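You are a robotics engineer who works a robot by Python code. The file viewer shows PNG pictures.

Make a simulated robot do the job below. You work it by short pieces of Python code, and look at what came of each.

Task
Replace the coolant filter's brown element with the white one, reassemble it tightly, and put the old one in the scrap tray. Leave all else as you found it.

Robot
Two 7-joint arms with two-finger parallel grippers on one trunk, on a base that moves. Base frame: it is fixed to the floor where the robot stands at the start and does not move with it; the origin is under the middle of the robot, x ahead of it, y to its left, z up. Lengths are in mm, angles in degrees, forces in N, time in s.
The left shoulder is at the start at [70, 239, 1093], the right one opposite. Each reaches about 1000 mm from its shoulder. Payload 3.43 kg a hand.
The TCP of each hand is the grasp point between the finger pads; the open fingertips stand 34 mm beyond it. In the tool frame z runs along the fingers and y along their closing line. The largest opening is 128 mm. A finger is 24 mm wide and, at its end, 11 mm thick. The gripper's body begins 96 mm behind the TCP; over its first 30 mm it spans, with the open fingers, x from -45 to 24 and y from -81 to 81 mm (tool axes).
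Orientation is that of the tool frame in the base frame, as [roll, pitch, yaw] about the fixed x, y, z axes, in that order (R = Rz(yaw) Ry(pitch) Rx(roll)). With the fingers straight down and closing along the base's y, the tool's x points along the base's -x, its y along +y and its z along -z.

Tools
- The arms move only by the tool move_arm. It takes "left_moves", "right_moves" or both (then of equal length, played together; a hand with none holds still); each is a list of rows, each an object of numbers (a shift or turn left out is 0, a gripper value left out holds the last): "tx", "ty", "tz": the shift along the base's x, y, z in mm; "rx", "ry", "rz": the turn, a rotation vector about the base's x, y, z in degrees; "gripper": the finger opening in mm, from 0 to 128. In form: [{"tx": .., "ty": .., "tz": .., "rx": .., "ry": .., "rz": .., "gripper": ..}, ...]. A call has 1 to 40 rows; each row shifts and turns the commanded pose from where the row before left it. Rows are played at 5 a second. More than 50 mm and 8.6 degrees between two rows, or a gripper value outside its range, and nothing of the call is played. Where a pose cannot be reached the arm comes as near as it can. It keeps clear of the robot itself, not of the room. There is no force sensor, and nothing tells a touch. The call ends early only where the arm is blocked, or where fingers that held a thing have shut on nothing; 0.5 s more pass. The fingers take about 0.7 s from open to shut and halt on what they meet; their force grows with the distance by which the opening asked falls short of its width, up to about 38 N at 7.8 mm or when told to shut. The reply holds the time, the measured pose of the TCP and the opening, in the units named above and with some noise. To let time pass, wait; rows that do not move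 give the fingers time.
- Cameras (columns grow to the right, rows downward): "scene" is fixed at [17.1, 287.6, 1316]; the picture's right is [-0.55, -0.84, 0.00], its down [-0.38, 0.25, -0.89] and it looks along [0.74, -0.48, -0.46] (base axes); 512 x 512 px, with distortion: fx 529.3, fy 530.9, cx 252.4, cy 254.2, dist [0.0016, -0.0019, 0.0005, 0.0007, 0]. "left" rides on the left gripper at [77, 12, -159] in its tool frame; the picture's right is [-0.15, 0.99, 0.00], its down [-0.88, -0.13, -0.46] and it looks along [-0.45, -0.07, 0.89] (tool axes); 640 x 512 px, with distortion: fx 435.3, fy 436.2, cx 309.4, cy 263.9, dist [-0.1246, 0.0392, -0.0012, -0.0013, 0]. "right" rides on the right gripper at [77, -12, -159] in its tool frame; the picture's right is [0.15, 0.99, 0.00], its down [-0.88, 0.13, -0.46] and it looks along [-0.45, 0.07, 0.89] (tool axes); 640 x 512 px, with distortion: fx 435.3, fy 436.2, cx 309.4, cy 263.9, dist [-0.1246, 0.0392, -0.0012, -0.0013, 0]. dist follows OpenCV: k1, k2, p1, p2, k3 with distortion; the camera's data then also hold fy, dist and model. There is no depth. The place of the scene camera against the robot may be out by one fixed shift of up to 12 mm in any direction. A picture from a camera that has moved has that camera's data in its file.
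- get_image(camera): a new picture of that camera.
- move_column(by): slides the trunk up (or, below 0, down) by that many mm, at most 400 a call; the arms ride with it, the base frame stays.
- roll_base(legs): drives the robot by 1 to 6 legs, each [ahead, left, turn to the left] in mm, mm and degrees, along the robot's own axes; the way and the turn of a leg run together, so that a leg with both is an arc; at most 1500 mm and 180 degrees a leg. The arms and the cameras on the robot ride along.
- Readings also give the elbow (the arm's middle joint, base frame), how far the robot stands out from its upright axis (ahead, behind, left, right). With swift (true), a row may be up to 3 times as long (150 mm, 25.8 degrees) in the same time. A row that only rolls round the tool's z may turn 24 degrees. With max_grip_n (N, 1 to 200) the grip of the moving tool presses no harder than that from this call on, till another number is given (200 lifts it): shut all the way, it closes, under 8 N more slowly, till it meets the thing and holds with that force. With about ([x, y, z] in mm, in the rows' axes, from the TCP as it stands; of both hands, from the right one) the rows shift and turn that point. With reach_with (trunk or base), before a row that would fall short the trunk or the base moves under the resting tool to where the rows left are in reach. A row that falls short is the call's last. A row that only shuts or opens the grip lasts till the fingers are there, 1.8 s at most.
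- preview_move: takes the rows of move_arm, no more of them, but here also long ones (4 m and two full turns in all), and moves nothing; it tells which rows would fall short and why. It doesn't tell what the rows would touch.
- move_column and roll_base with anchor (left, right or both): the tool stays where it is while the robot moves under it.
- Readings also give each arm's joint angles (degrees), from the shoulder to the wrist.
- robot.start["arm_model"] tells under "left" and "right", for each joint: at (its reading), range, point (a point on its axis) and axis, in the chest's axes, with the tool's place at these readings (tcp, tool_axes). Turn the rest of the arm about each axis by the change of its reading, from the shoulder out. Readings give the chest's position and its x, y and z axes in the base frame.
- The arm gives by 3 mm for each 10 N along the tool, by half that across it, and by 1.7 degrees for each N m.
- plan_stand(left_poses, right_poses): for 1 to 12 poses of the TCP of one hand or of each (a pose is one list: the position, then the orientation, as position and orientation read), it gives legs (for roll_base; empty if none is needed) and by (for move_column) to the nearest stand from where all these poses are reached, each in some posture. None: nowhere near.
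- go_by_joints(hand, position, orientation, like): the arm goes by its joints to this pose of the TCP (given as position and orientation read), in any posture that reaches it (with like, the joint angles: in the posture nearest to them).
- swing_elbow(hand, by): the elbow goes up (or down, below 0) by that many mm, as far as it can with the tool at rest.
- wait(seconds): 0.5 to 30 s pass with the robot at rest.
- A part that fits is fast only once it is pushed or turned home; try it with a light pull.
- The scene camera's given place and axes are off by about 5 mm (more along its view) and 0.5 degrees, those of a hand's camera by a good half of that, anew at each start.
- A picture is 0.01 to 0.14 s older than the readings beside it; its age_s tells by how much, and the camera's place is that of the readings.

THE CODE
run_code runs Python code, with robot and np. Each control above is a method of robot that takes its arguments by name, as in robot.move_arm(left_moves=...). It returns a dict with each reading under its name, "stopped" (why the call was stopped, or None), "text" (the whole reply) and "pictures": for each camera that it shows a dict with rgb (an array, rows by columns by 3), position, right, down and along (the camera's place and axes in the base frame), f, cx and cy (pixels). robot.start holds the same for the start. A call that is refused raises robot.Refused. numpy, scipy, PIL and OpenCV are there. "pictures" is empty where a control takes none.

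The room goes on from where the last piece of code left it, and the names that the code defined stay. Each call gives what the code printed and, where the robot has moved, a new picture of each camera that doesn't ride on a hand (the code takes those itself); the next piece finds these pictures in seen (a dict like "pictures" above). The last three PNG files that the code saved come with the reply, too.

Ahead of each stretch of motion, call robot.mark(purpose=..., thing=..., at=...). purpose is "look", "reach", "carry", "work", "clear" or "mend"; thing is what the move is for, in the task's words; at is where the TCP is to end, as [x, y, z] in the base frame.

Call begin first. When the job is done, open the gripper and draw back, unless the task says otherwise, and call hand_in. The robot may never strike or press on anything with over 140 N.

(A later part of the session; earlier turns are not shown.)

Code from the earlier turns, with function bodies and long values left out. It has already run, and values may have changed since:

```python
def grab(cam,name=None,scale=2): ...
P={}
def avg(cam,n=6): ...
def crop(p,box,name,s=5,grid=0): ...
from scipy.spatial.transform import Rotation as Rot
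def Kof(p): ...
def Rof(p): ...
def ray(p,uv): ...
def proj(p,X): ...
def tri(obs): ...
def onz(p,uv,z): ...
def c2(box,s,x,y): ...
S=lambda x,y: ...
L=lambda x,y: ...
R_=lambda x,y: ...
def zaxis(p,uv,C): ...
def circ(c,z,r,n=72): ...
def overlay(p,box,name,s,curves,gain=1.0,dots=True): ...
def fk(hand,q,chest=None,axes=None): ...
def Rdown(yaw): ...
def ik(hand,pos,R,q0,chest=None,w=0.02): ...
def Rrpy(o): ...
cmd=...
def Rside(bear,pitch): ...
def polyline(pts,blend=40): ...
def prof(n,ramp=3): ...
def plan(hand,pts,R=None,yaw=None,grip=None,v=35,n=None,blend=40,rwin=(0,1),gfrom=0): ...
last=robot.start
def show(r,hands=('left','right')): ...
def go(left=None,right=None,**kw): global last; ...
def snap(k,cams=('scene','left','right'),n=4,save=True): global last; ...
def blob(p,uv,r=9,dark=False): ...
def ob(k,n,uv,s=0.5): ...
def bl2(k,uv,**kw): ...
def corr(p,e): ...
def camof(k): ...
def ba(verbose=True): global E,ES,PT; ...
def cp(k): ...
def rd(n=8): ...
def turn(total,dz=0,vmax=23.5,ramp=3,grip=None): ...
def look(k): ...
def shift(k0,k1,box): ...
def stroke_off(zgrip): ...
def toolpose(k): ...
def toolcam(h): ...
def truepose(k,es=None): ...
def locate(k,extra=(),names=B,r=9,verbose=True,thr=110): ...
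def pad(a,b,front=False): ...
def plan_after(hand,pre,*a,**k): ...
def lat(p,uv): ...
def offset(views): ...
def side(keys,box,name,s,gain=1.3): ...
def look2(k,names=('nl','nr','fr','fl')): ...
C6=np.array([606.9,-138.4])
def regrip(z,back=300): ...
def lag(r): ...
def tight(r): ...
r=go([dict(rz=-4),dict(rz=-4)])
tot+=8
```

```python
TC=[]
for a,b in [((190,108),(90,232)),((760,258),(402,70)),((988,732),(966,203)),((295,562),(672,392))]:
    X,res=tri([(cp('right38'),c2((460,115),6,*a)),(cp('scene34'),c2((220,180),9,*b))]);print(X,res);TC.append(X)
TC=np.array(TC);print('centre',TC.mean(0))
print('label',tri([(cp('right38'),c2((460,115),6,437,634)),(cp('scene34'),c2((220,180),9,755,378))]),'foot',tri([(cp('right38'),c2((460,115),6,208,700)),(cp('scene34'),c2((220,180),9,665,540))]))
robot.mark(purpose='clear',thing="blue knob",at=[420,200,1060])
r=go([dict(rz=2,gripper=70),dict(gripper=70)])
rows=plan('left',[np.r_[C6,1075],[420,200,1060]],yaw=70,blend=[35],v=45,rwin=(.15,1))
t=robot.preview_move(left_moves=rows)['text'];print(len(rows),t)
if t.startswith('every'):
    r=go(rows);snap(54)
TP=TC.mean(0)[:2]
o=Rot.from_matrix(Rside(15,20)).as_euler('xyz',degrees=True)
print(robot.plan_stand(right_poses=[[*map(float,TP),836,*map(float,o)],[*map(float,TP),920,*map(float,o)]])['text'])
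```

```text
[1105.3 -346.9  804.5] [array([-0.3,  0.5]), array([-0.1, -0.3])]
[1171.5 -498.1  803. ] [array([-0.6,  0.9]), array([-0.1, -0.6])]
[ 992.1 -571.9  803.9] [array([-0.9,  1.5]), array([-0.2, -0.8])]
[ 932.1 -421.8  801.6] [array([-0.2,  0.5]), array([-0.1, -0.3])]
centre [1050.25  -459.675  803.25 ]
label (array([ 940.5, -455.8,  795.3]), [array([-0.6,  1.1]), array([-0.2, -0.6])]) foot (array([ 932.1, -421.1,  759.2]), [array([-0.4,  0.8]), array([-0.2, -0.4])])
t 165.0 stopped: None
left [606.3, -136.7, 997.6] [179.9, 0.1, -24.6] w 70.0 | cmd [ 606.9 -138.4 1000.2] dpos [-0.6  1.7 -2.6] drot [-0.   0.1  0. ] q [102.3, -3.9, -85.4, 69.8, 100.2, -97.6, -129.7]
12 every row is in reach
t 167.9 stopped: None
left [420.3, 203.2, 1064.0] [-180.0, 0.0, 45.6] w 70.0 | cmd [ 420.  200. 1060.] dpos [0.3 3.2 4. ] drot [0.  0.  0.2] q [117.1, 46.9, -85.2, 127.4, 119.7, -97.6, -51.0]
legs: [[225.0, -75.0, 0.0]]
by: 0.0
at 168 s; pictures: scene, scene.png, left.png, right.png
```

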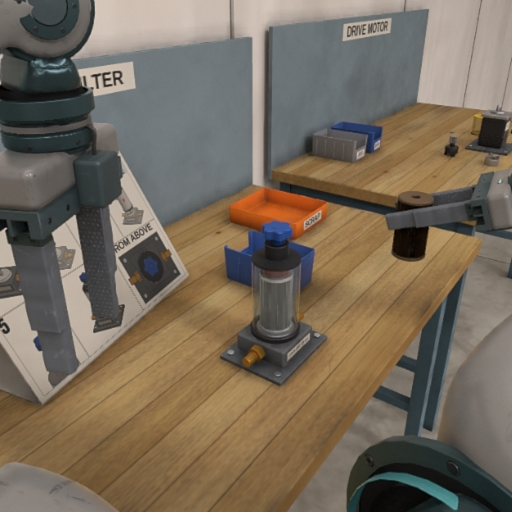

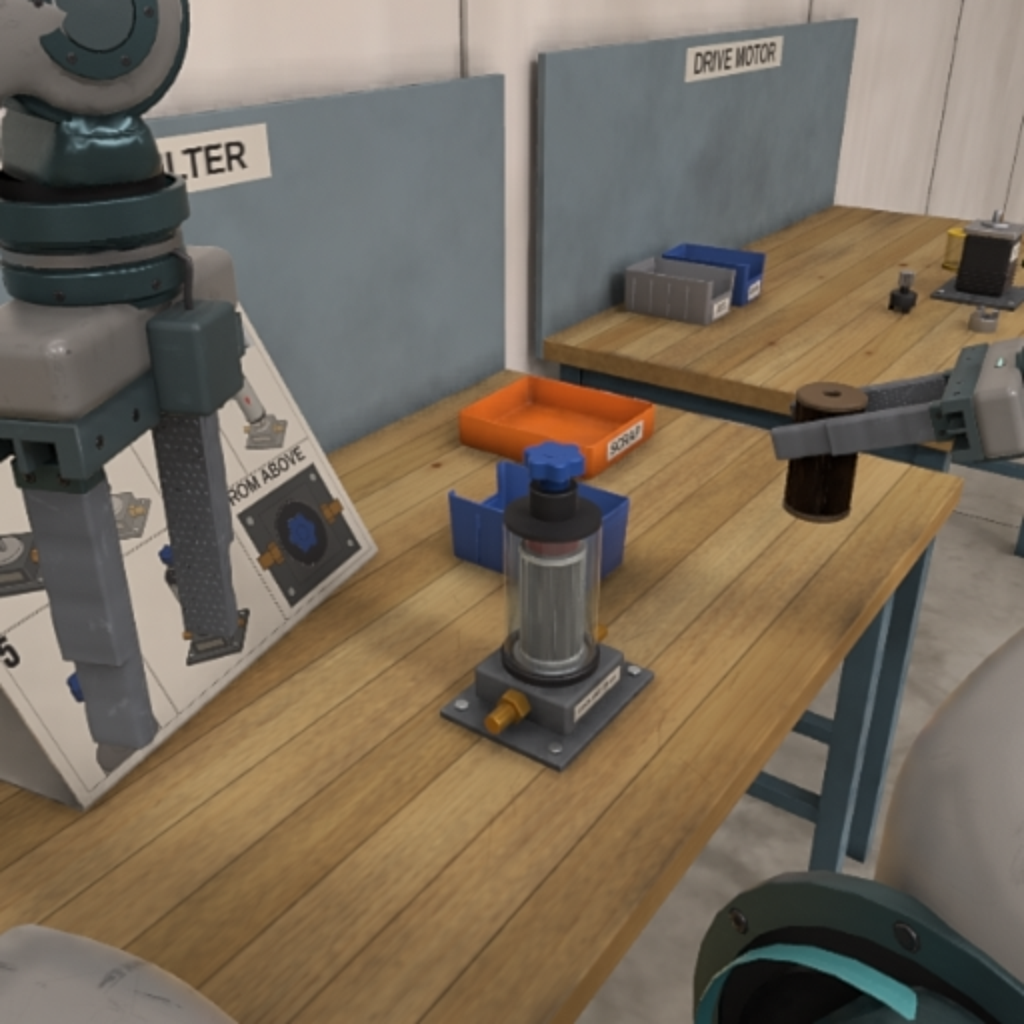

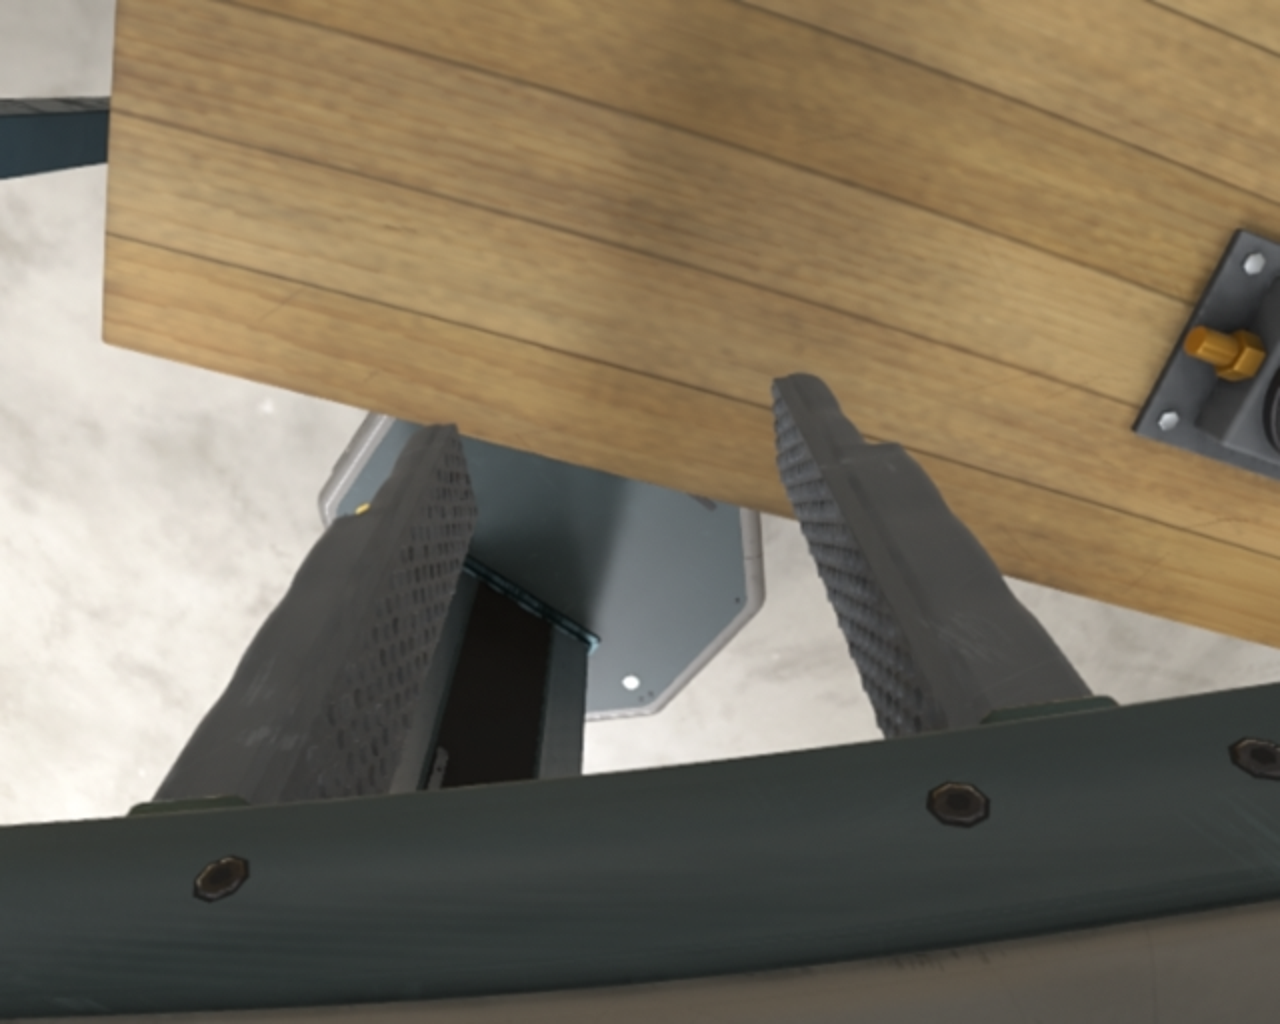

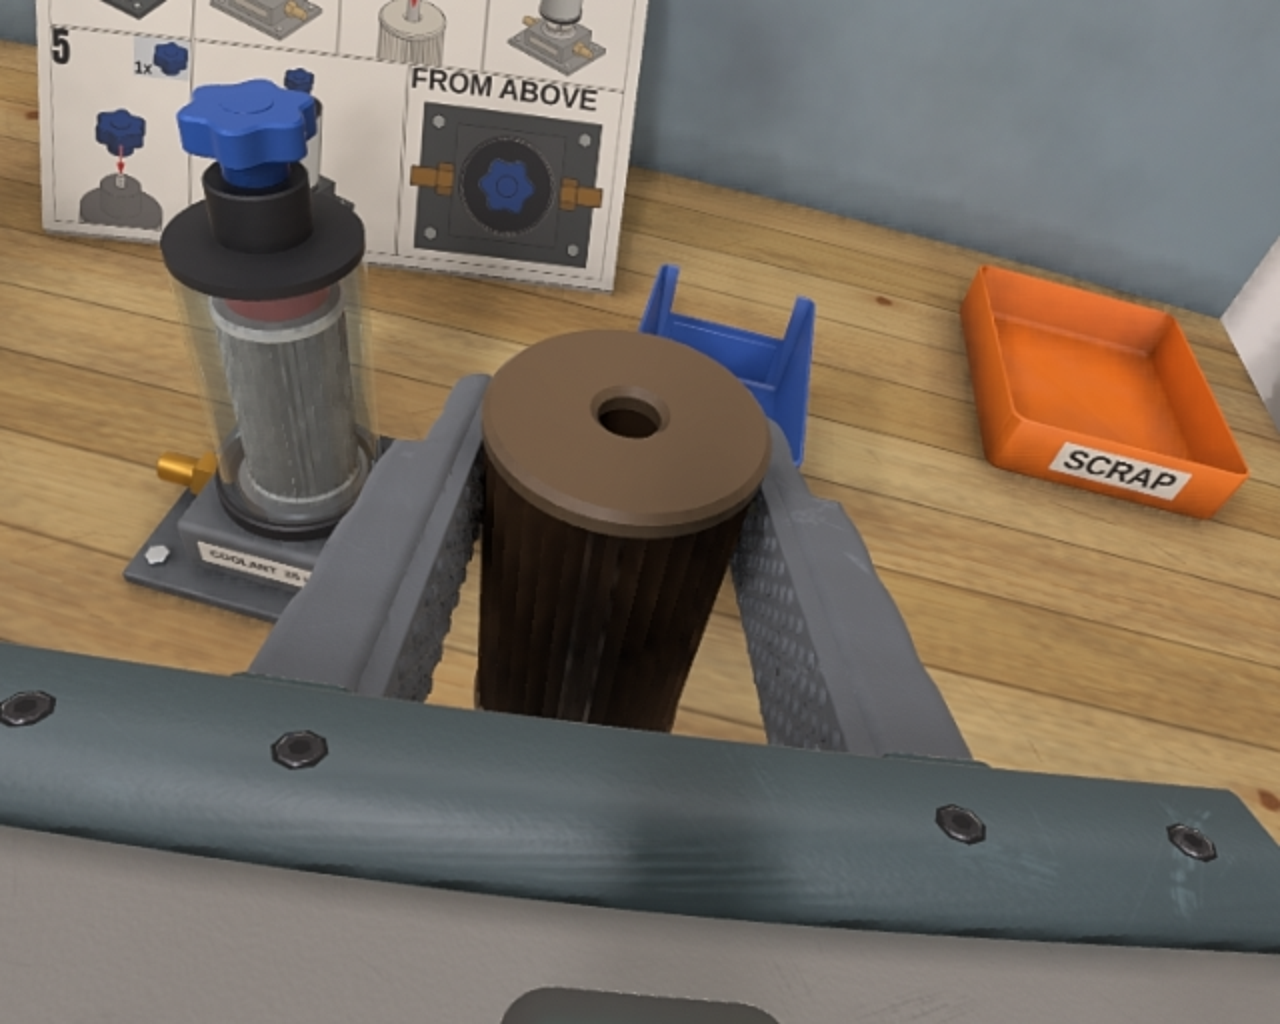

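```python
TP=np.array([1032.,-467.])
ch=np.array(last['chest position'])+[115,-190,0]
q=np.array(last['right_joint angles'])
for p,b in [((645,-535,990),30),((800,-510,960),24),((950,-480,920),18),((*TP,900),15),((*TP,836),15)]:
    q,e,el=ik('right',np.array(p,float),Rside(b,20),q,chest=ch);print(q,e,el)
assert e<.5 and q[3]>30
robot.mark(purpose='carry',thing="brown element, to the scrap tray",at=[645,-535,990])
r=robot.roll_base(legs=[[116,-190,0]]);last=r;print(r['text'])
snap(55)
print(P['scene55']['position'])
```

```text
[  75.9   93.3  -81.3  137.9 -134.4   21.3   44.1] 0.0 [ 191. -859. 1097.]
[  72.7   71.4  -77.8  119.  -145.5   29.5   53. ] 0.0 [ 345. -825. 1051.]
[  72.7   51.5  -78.1   93.4 -149.2   29.2   52.8] 0.0 [ 464. -745. 1014.]
[  74.7   40.3  -80.4   74.3 -147.    24.3   49.8] 0.0 [ 520. -682. 1008.]
[  67.6   38.1  -76.7   70.1 -154.    20.4   51.5] 0.0 [ 516. -669.  965.]
time: 170.0
left_position: [537.3, 7.0, 1061.8]
left_orientation: [-179.9, 0.0, 45.5]
left_gripper_width: 70.0
left_joint angles: [117.1, 46.9, -85.3, 127.4, 119.6, -97.6, -51.0]
left_elbow: [468.6, 337.1, 1238.9]
right_position: [646.1, -539.3, 989.2]
right_orientation: [-179.4, -70.2, 29.6]
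right_gripper_width: 52.8
right_joint angles: [76.1, 93.8, -81.3, 138.8, -135.1, 21.5, 45.0]
right_elbow: [189.5, -860.3, 1097.4]
trunk travel left (down, up): [-573.0, 367.0]
robot x, y, heading: [115.0, -195.2, 0.1]
stands out: [579.0, 299.0, 599.0, 745.0]
chest position: [118.6, -197.1, 1093.5]
chest axes: [[1.0, -0.0013, -0.0031], [0.0013, 1.0, 0.0016], [0.0031, -0.0016, 1.0]]
[  17.1  287.6 1316. ]
at 170 s; pictures: scene, scene.png, left.png, right.png
```

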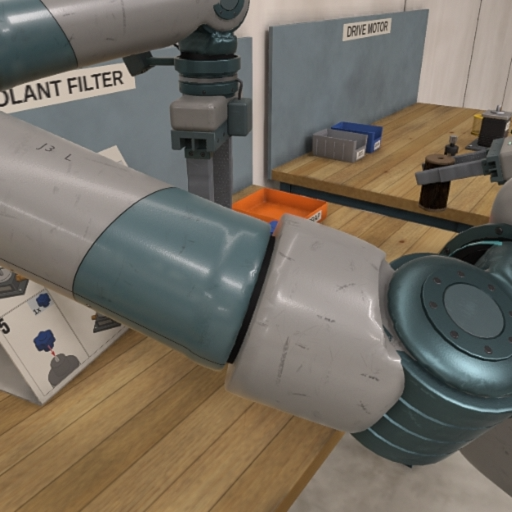

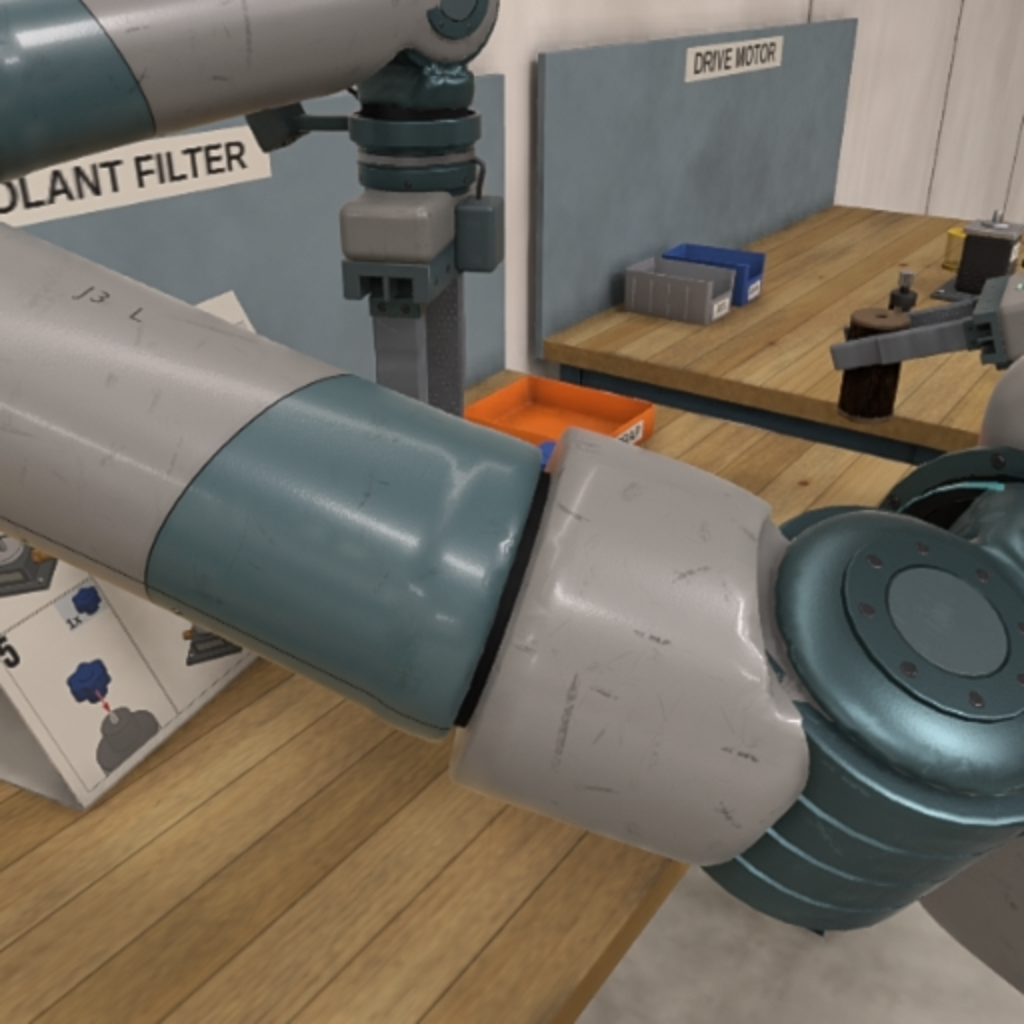

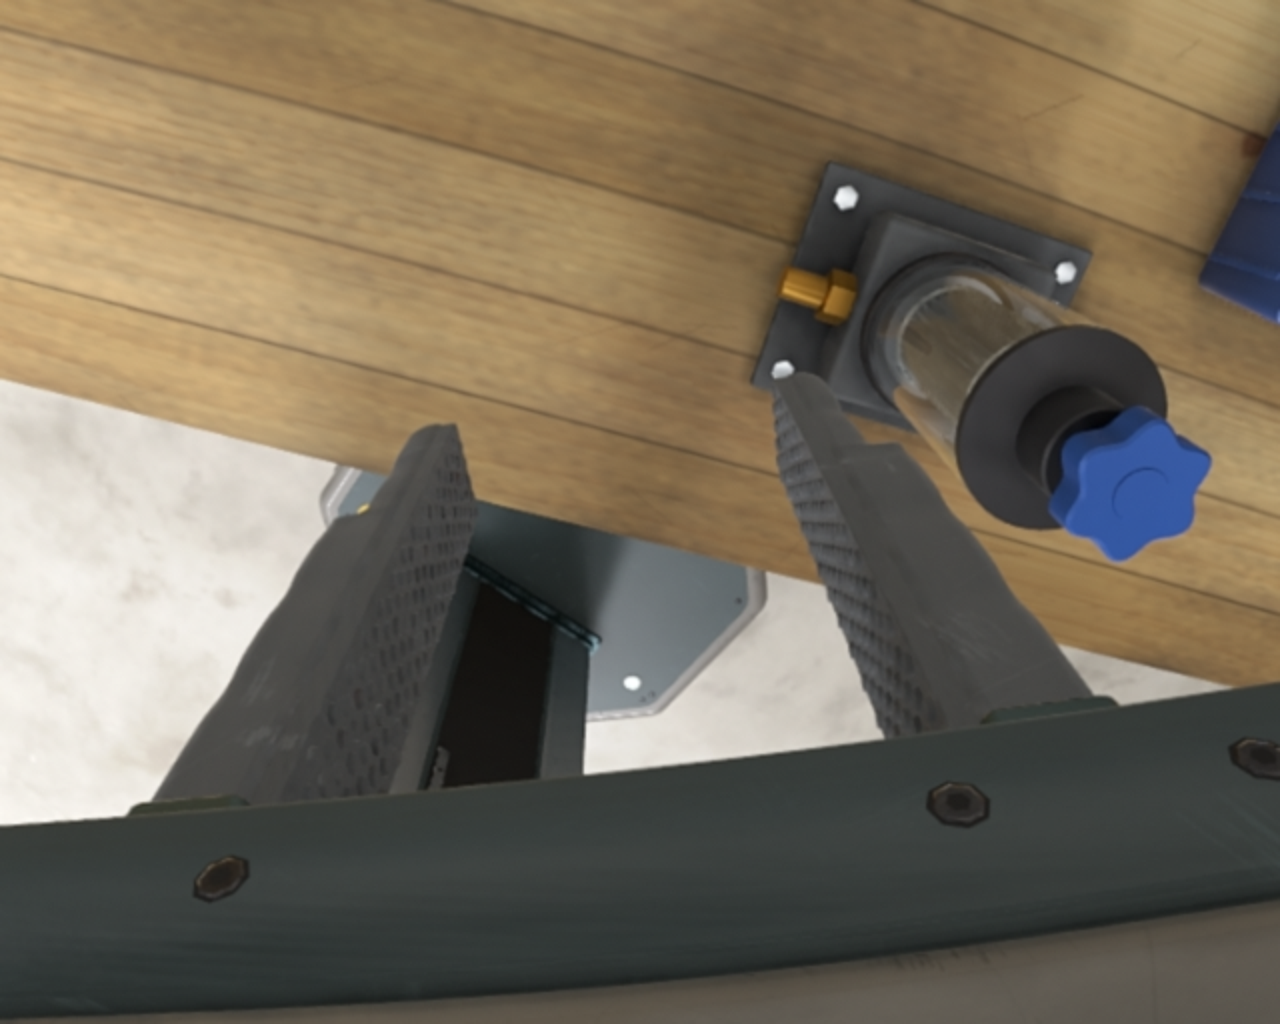

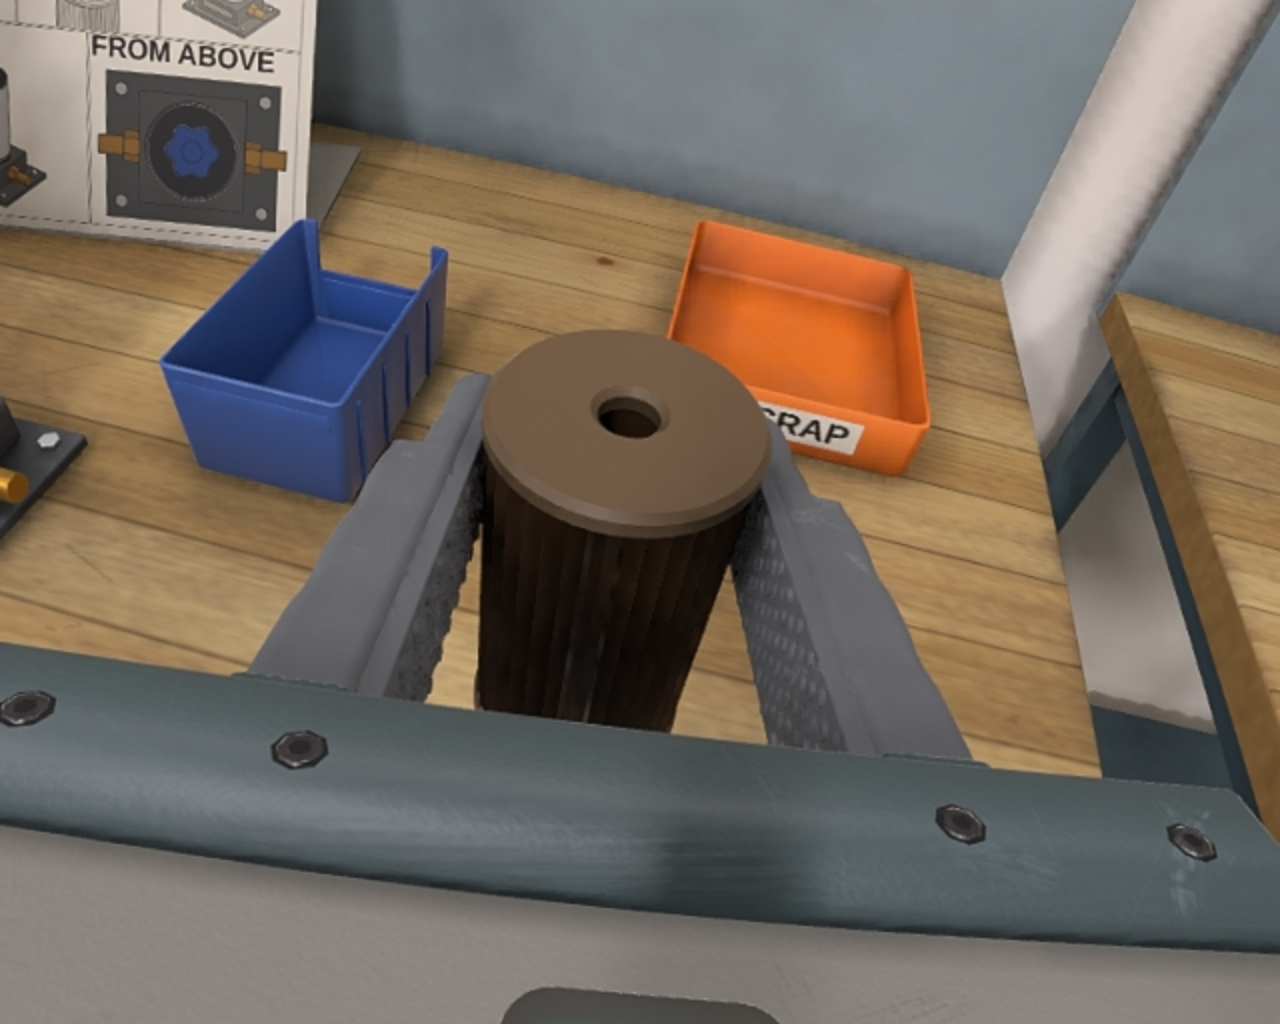

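```python
print([onz(cp('right55'),uv,803).round() for uv in [(350,111),(453,133),(464,212.5)]])
cmd['right']=[np.array(last['right_position'],float),Rrpy(last['right_orientation'])]
cmd['left']=[np.array(last['left_position'],float),Rrpy(last['left_orientation'])]
robot.mark(purpose='carry',thing="brown element, into the scrap tray",at=[1032,-467,836])
rows=plan('right',[np.r_[TP,935],np.r_[TP,843]],yaw=-14,blend=[55],v=40)
t=robot.preview_move(right_moves=rows+[dict(tz=-10)])['text'];print(len(rows),t)
if t.startswith('every'):
    r=go(right=rows)
    if not r['stopped']:
        dz=float(np.clip(834.5-r['right_position'][2],-12,0))
        r=go(right=[dict(tz=dz*.6),dict(tz=dz*.4)])
    snap(56);print(shift('right55','right56',(260,175,370,260)))
```

```text
[array([1106., -348.,  803.]), array([1175., -495.,  803.]), array([ 995., -572.,  803.])]
14 every row is in reach
t 173.9 stopped: None
right [1033.3, -465.4, 842.1] [-179.1, -70.1, 15.2] w 52.8 | cmd [1032. -467.  843.] dpos [ 1.3  1.6 -0.9] drot [ 0.1  0.1 -0.1] q [67.8, 38.9, -76.0, 72.6, -152.3, 21.1, 49.8]
t 174.8 stopped: None
right [1031.7, -466.5, 838.0] [-179.6, -70.2, 15.7] w 52.8 | cmd [1032.  -467.   835.4] dpos [-0.3  0.5  2.6] drot [-0.1 -0.  -0.1] q [66.2, 38.6, -73.6, 72.0, -151.4, 21.1, 47.0]
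(array([0.17, 0.17]), 0.92)
at 175 s; pictures: scene, scene.png, left.png, right.png
```

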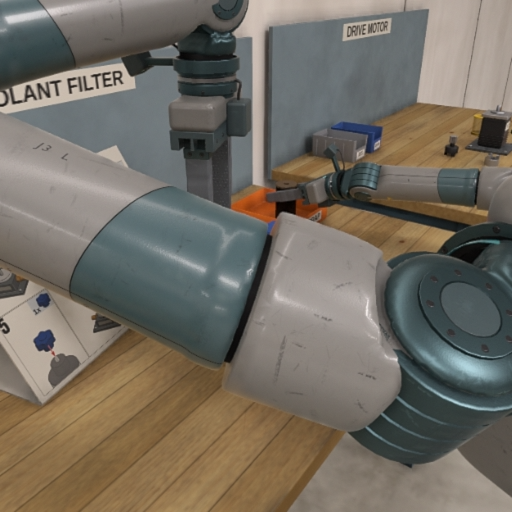

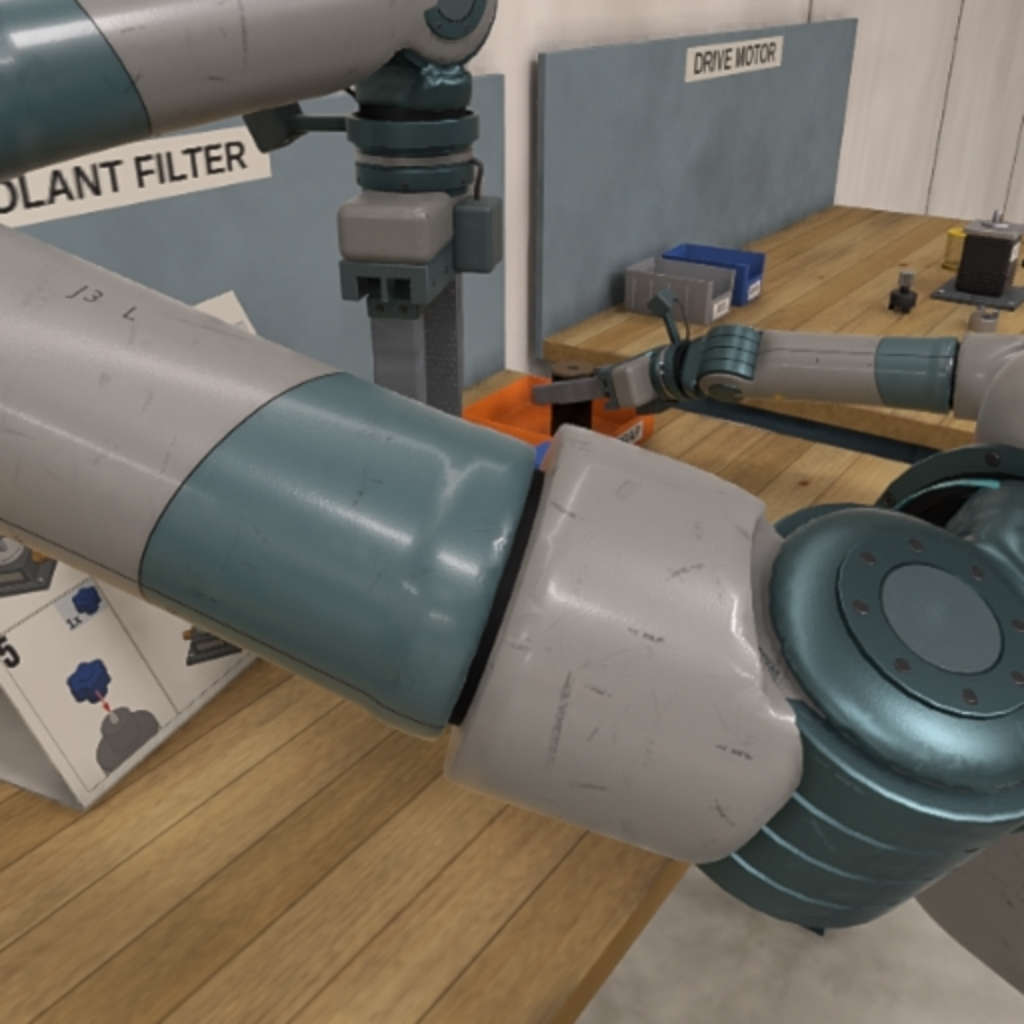

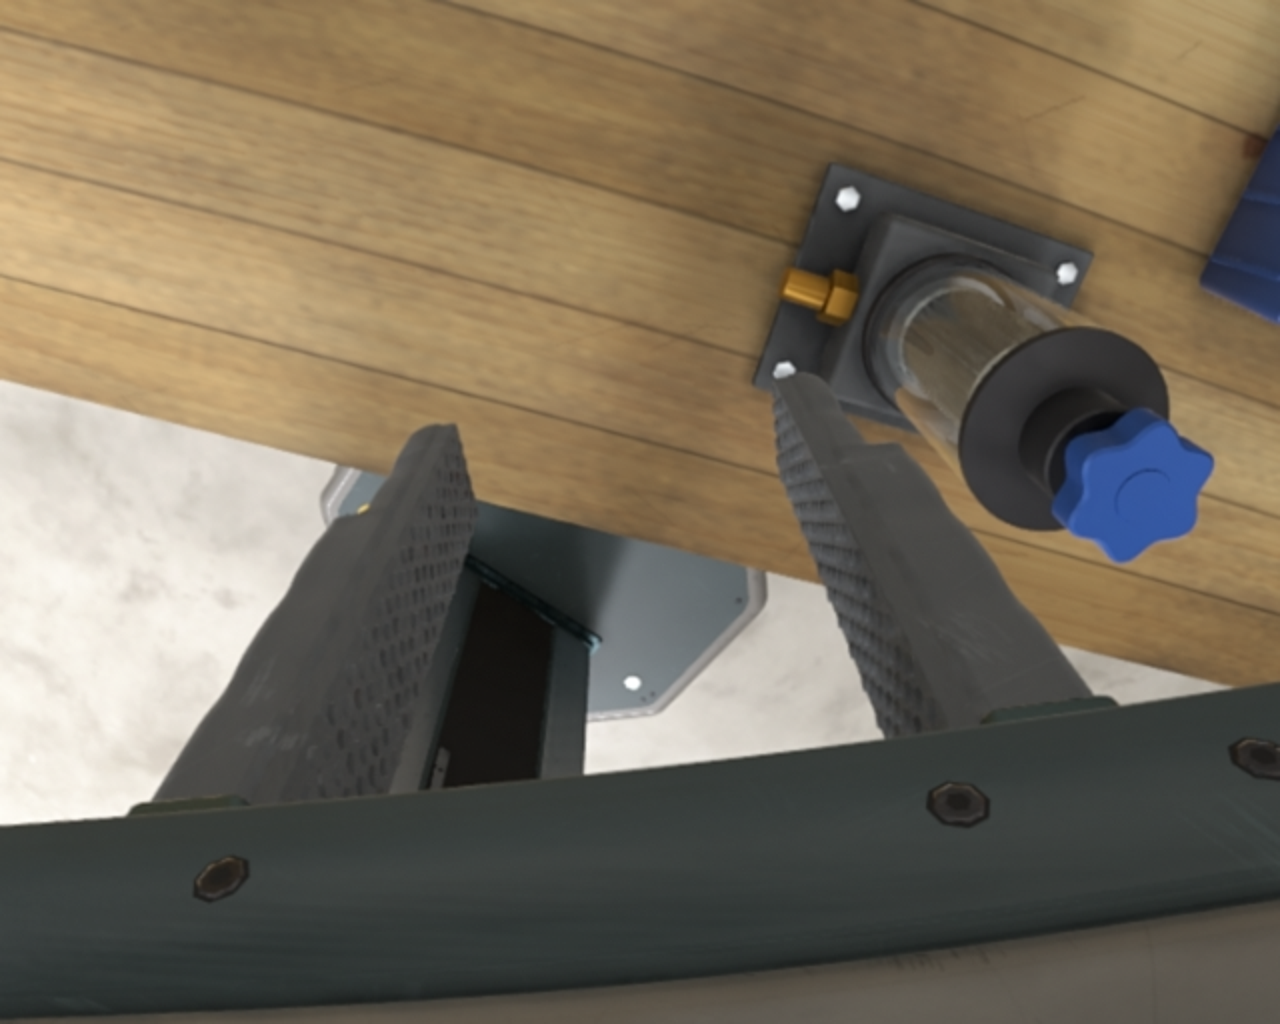

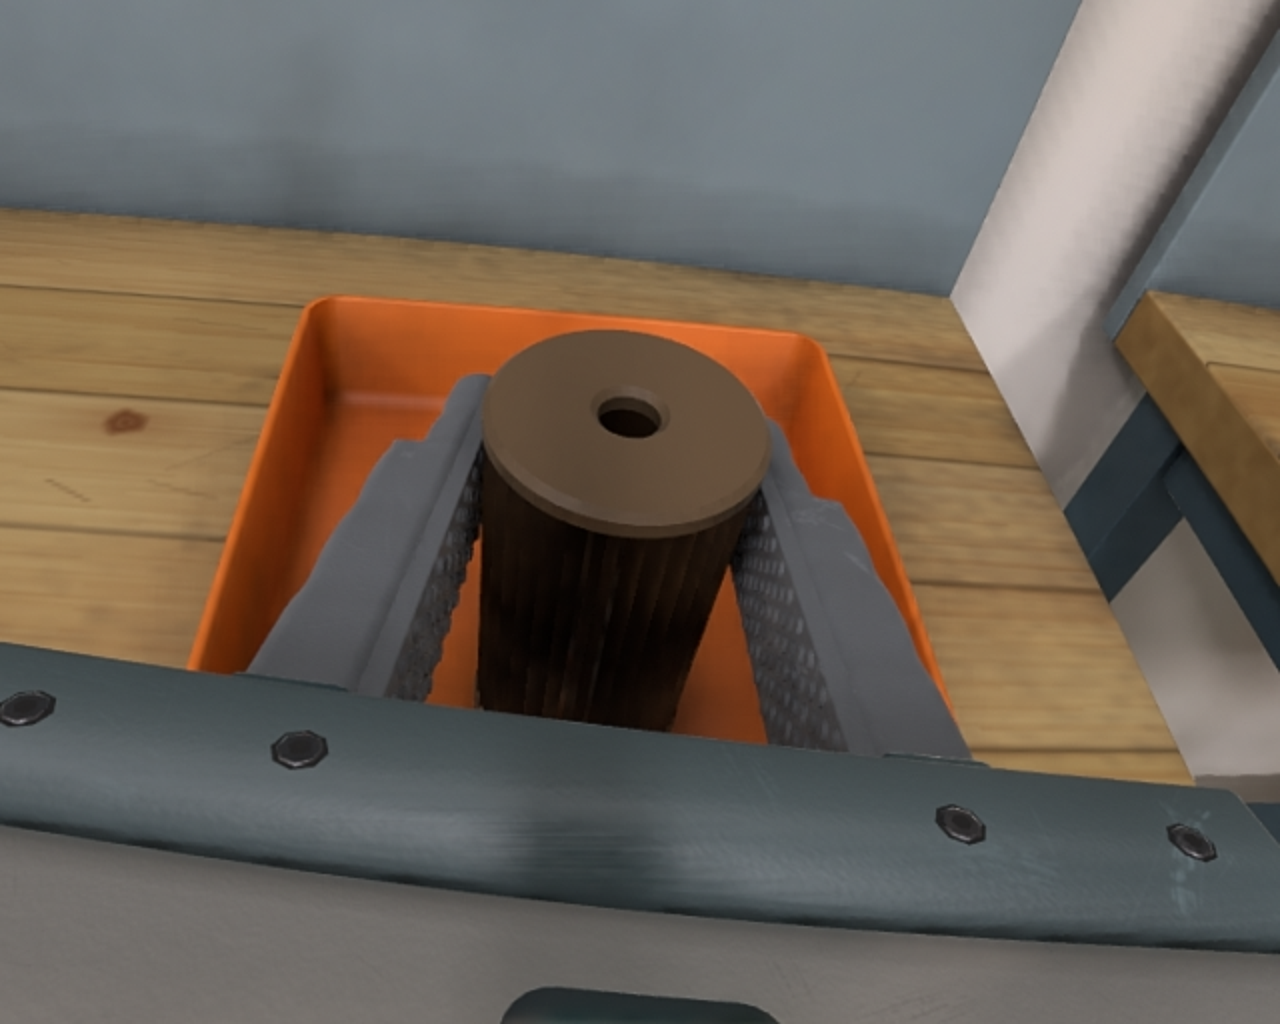

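```python
robot.mark(purpose='clear',thing="brown element",at=[830,-520,960])
pre=[dict(tz=1,gripper=90),dict(gripper=90)]
g=cmd['right'][0].copy();z=cmd['right'][1][:,2]
rows=plan_after('right',pre,[g-70*z+[0,0,25],[830,-520,960]],blend=[30],v=40)
t=robot.preview_move(right_moves=rows)['text'];print(len(rows),t)
if t.startswith('every'):
    r=go(right=rows);snap(57)
```

```text
11 every row is in reach
t 177.5 stopped: None
right [828.8, -521.8, 960.3] [-179.3, -70.1, 15.4] w 89.9 | cmd [ 830. -520.  960.] dpos [-1.2 -1.8  0.3] drot [ 0.   0.1 -0.1] q [64.5, 66.6, -66.1, 118.5, -150.5, 40.9, 56.6]
at 177 s; pictures: scene, scene.png, left.png, right.png
```

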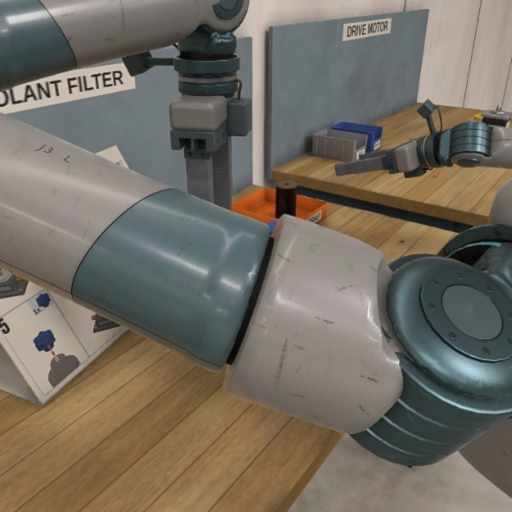

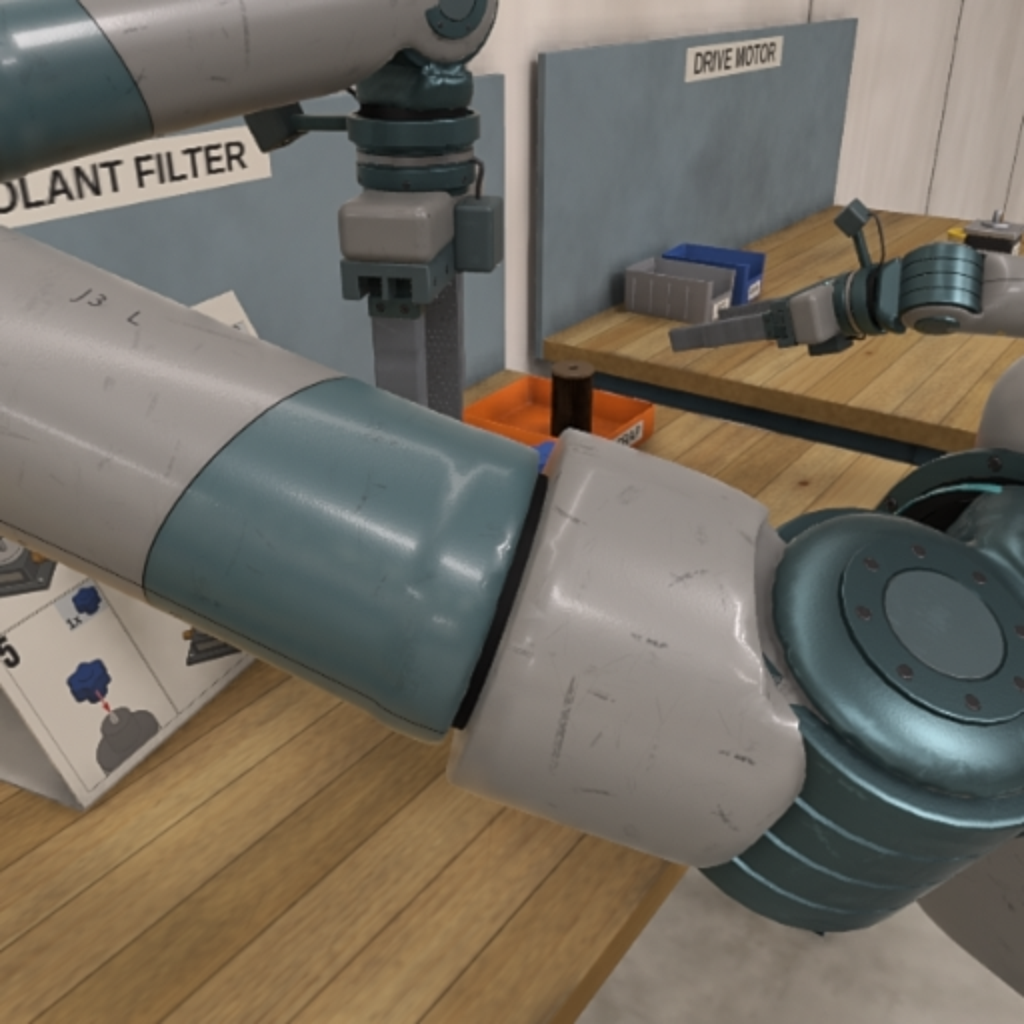

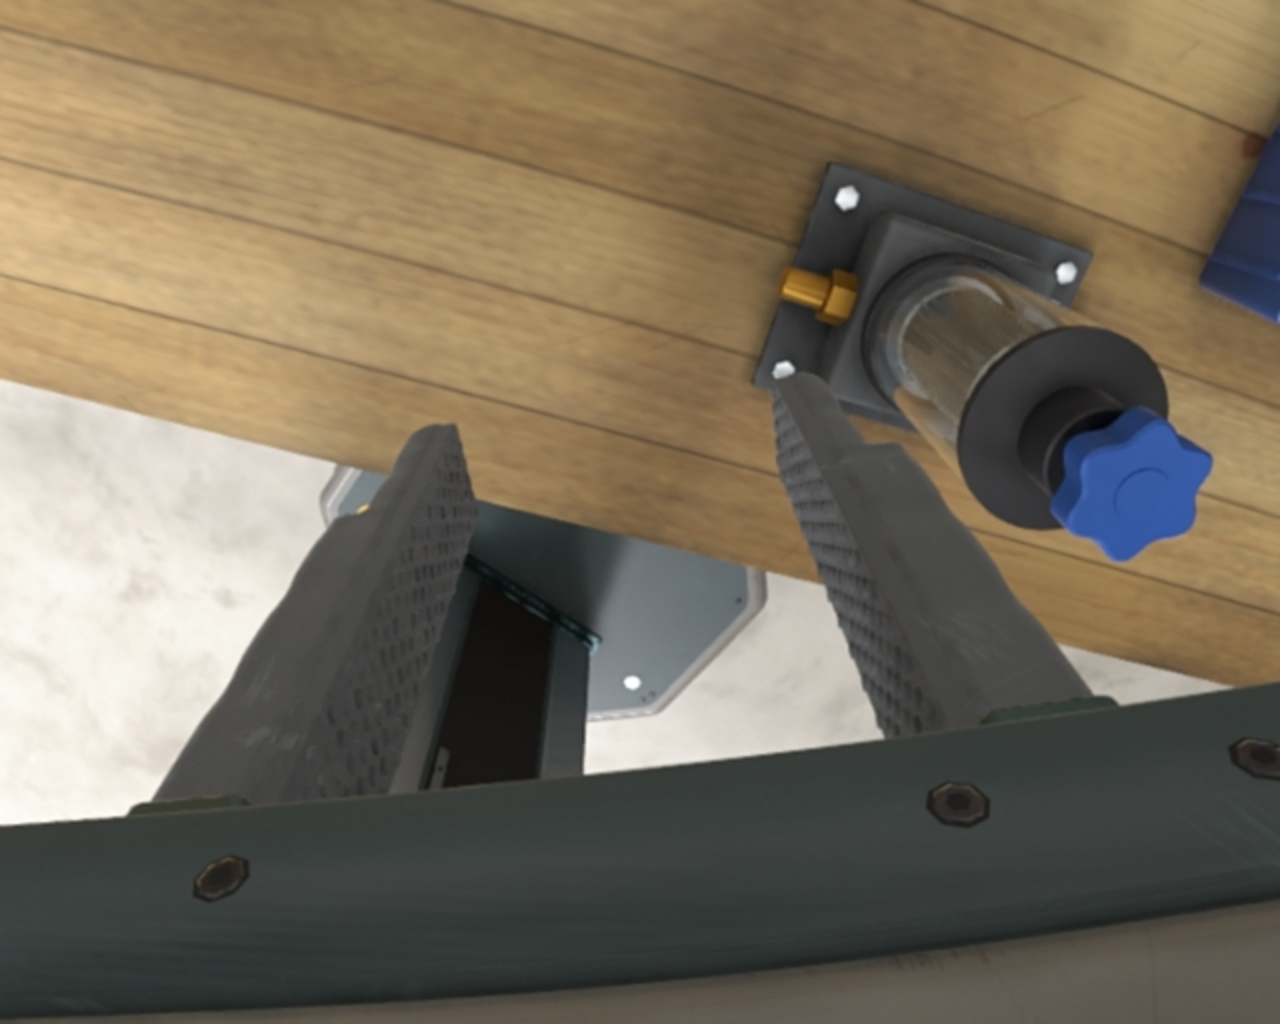

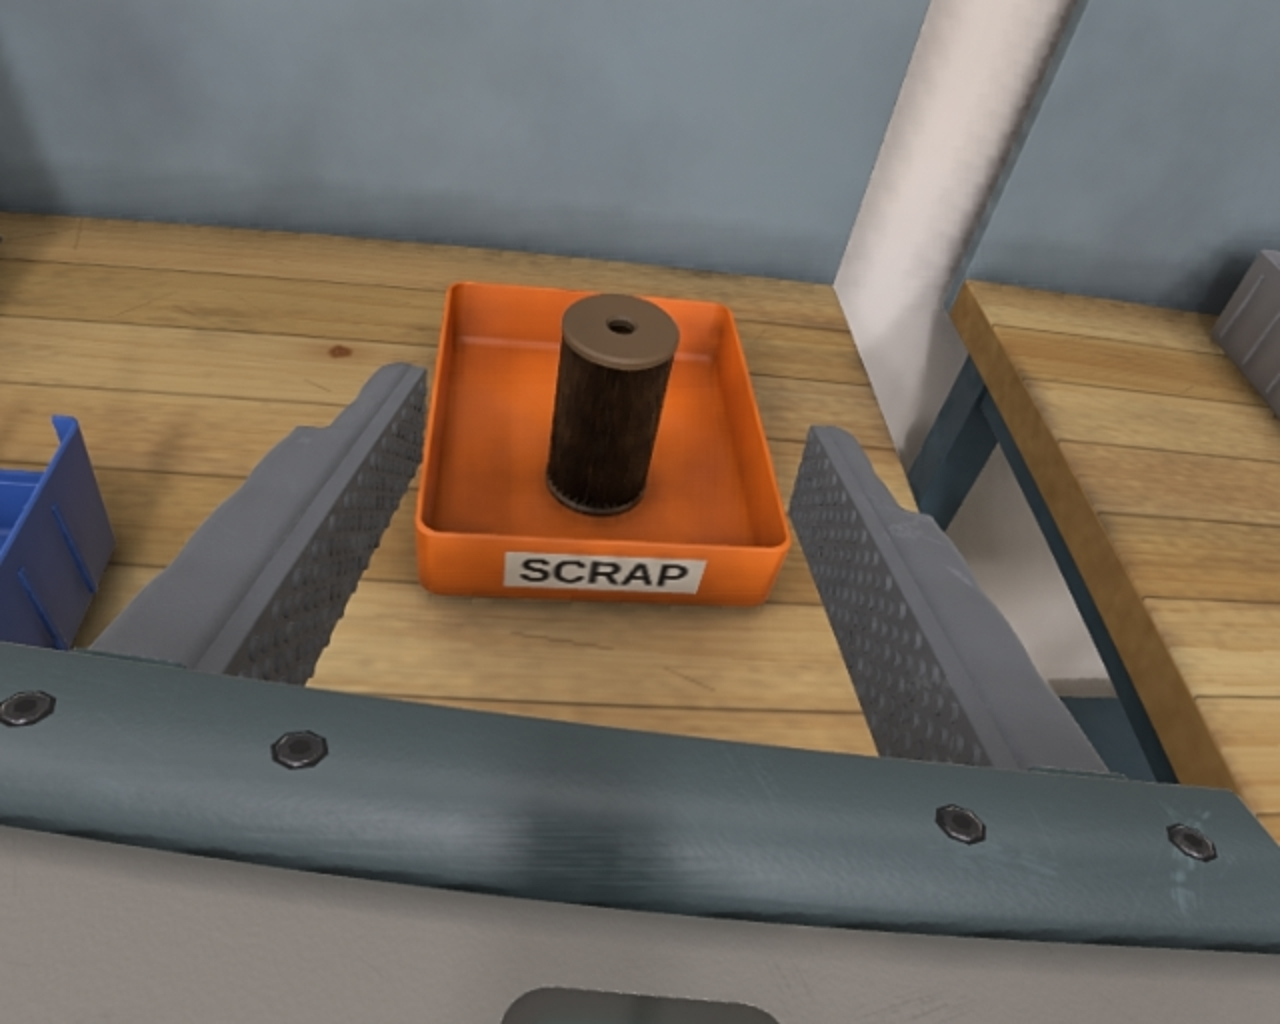

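Request:
hand_in()

```text
Handed in.
```

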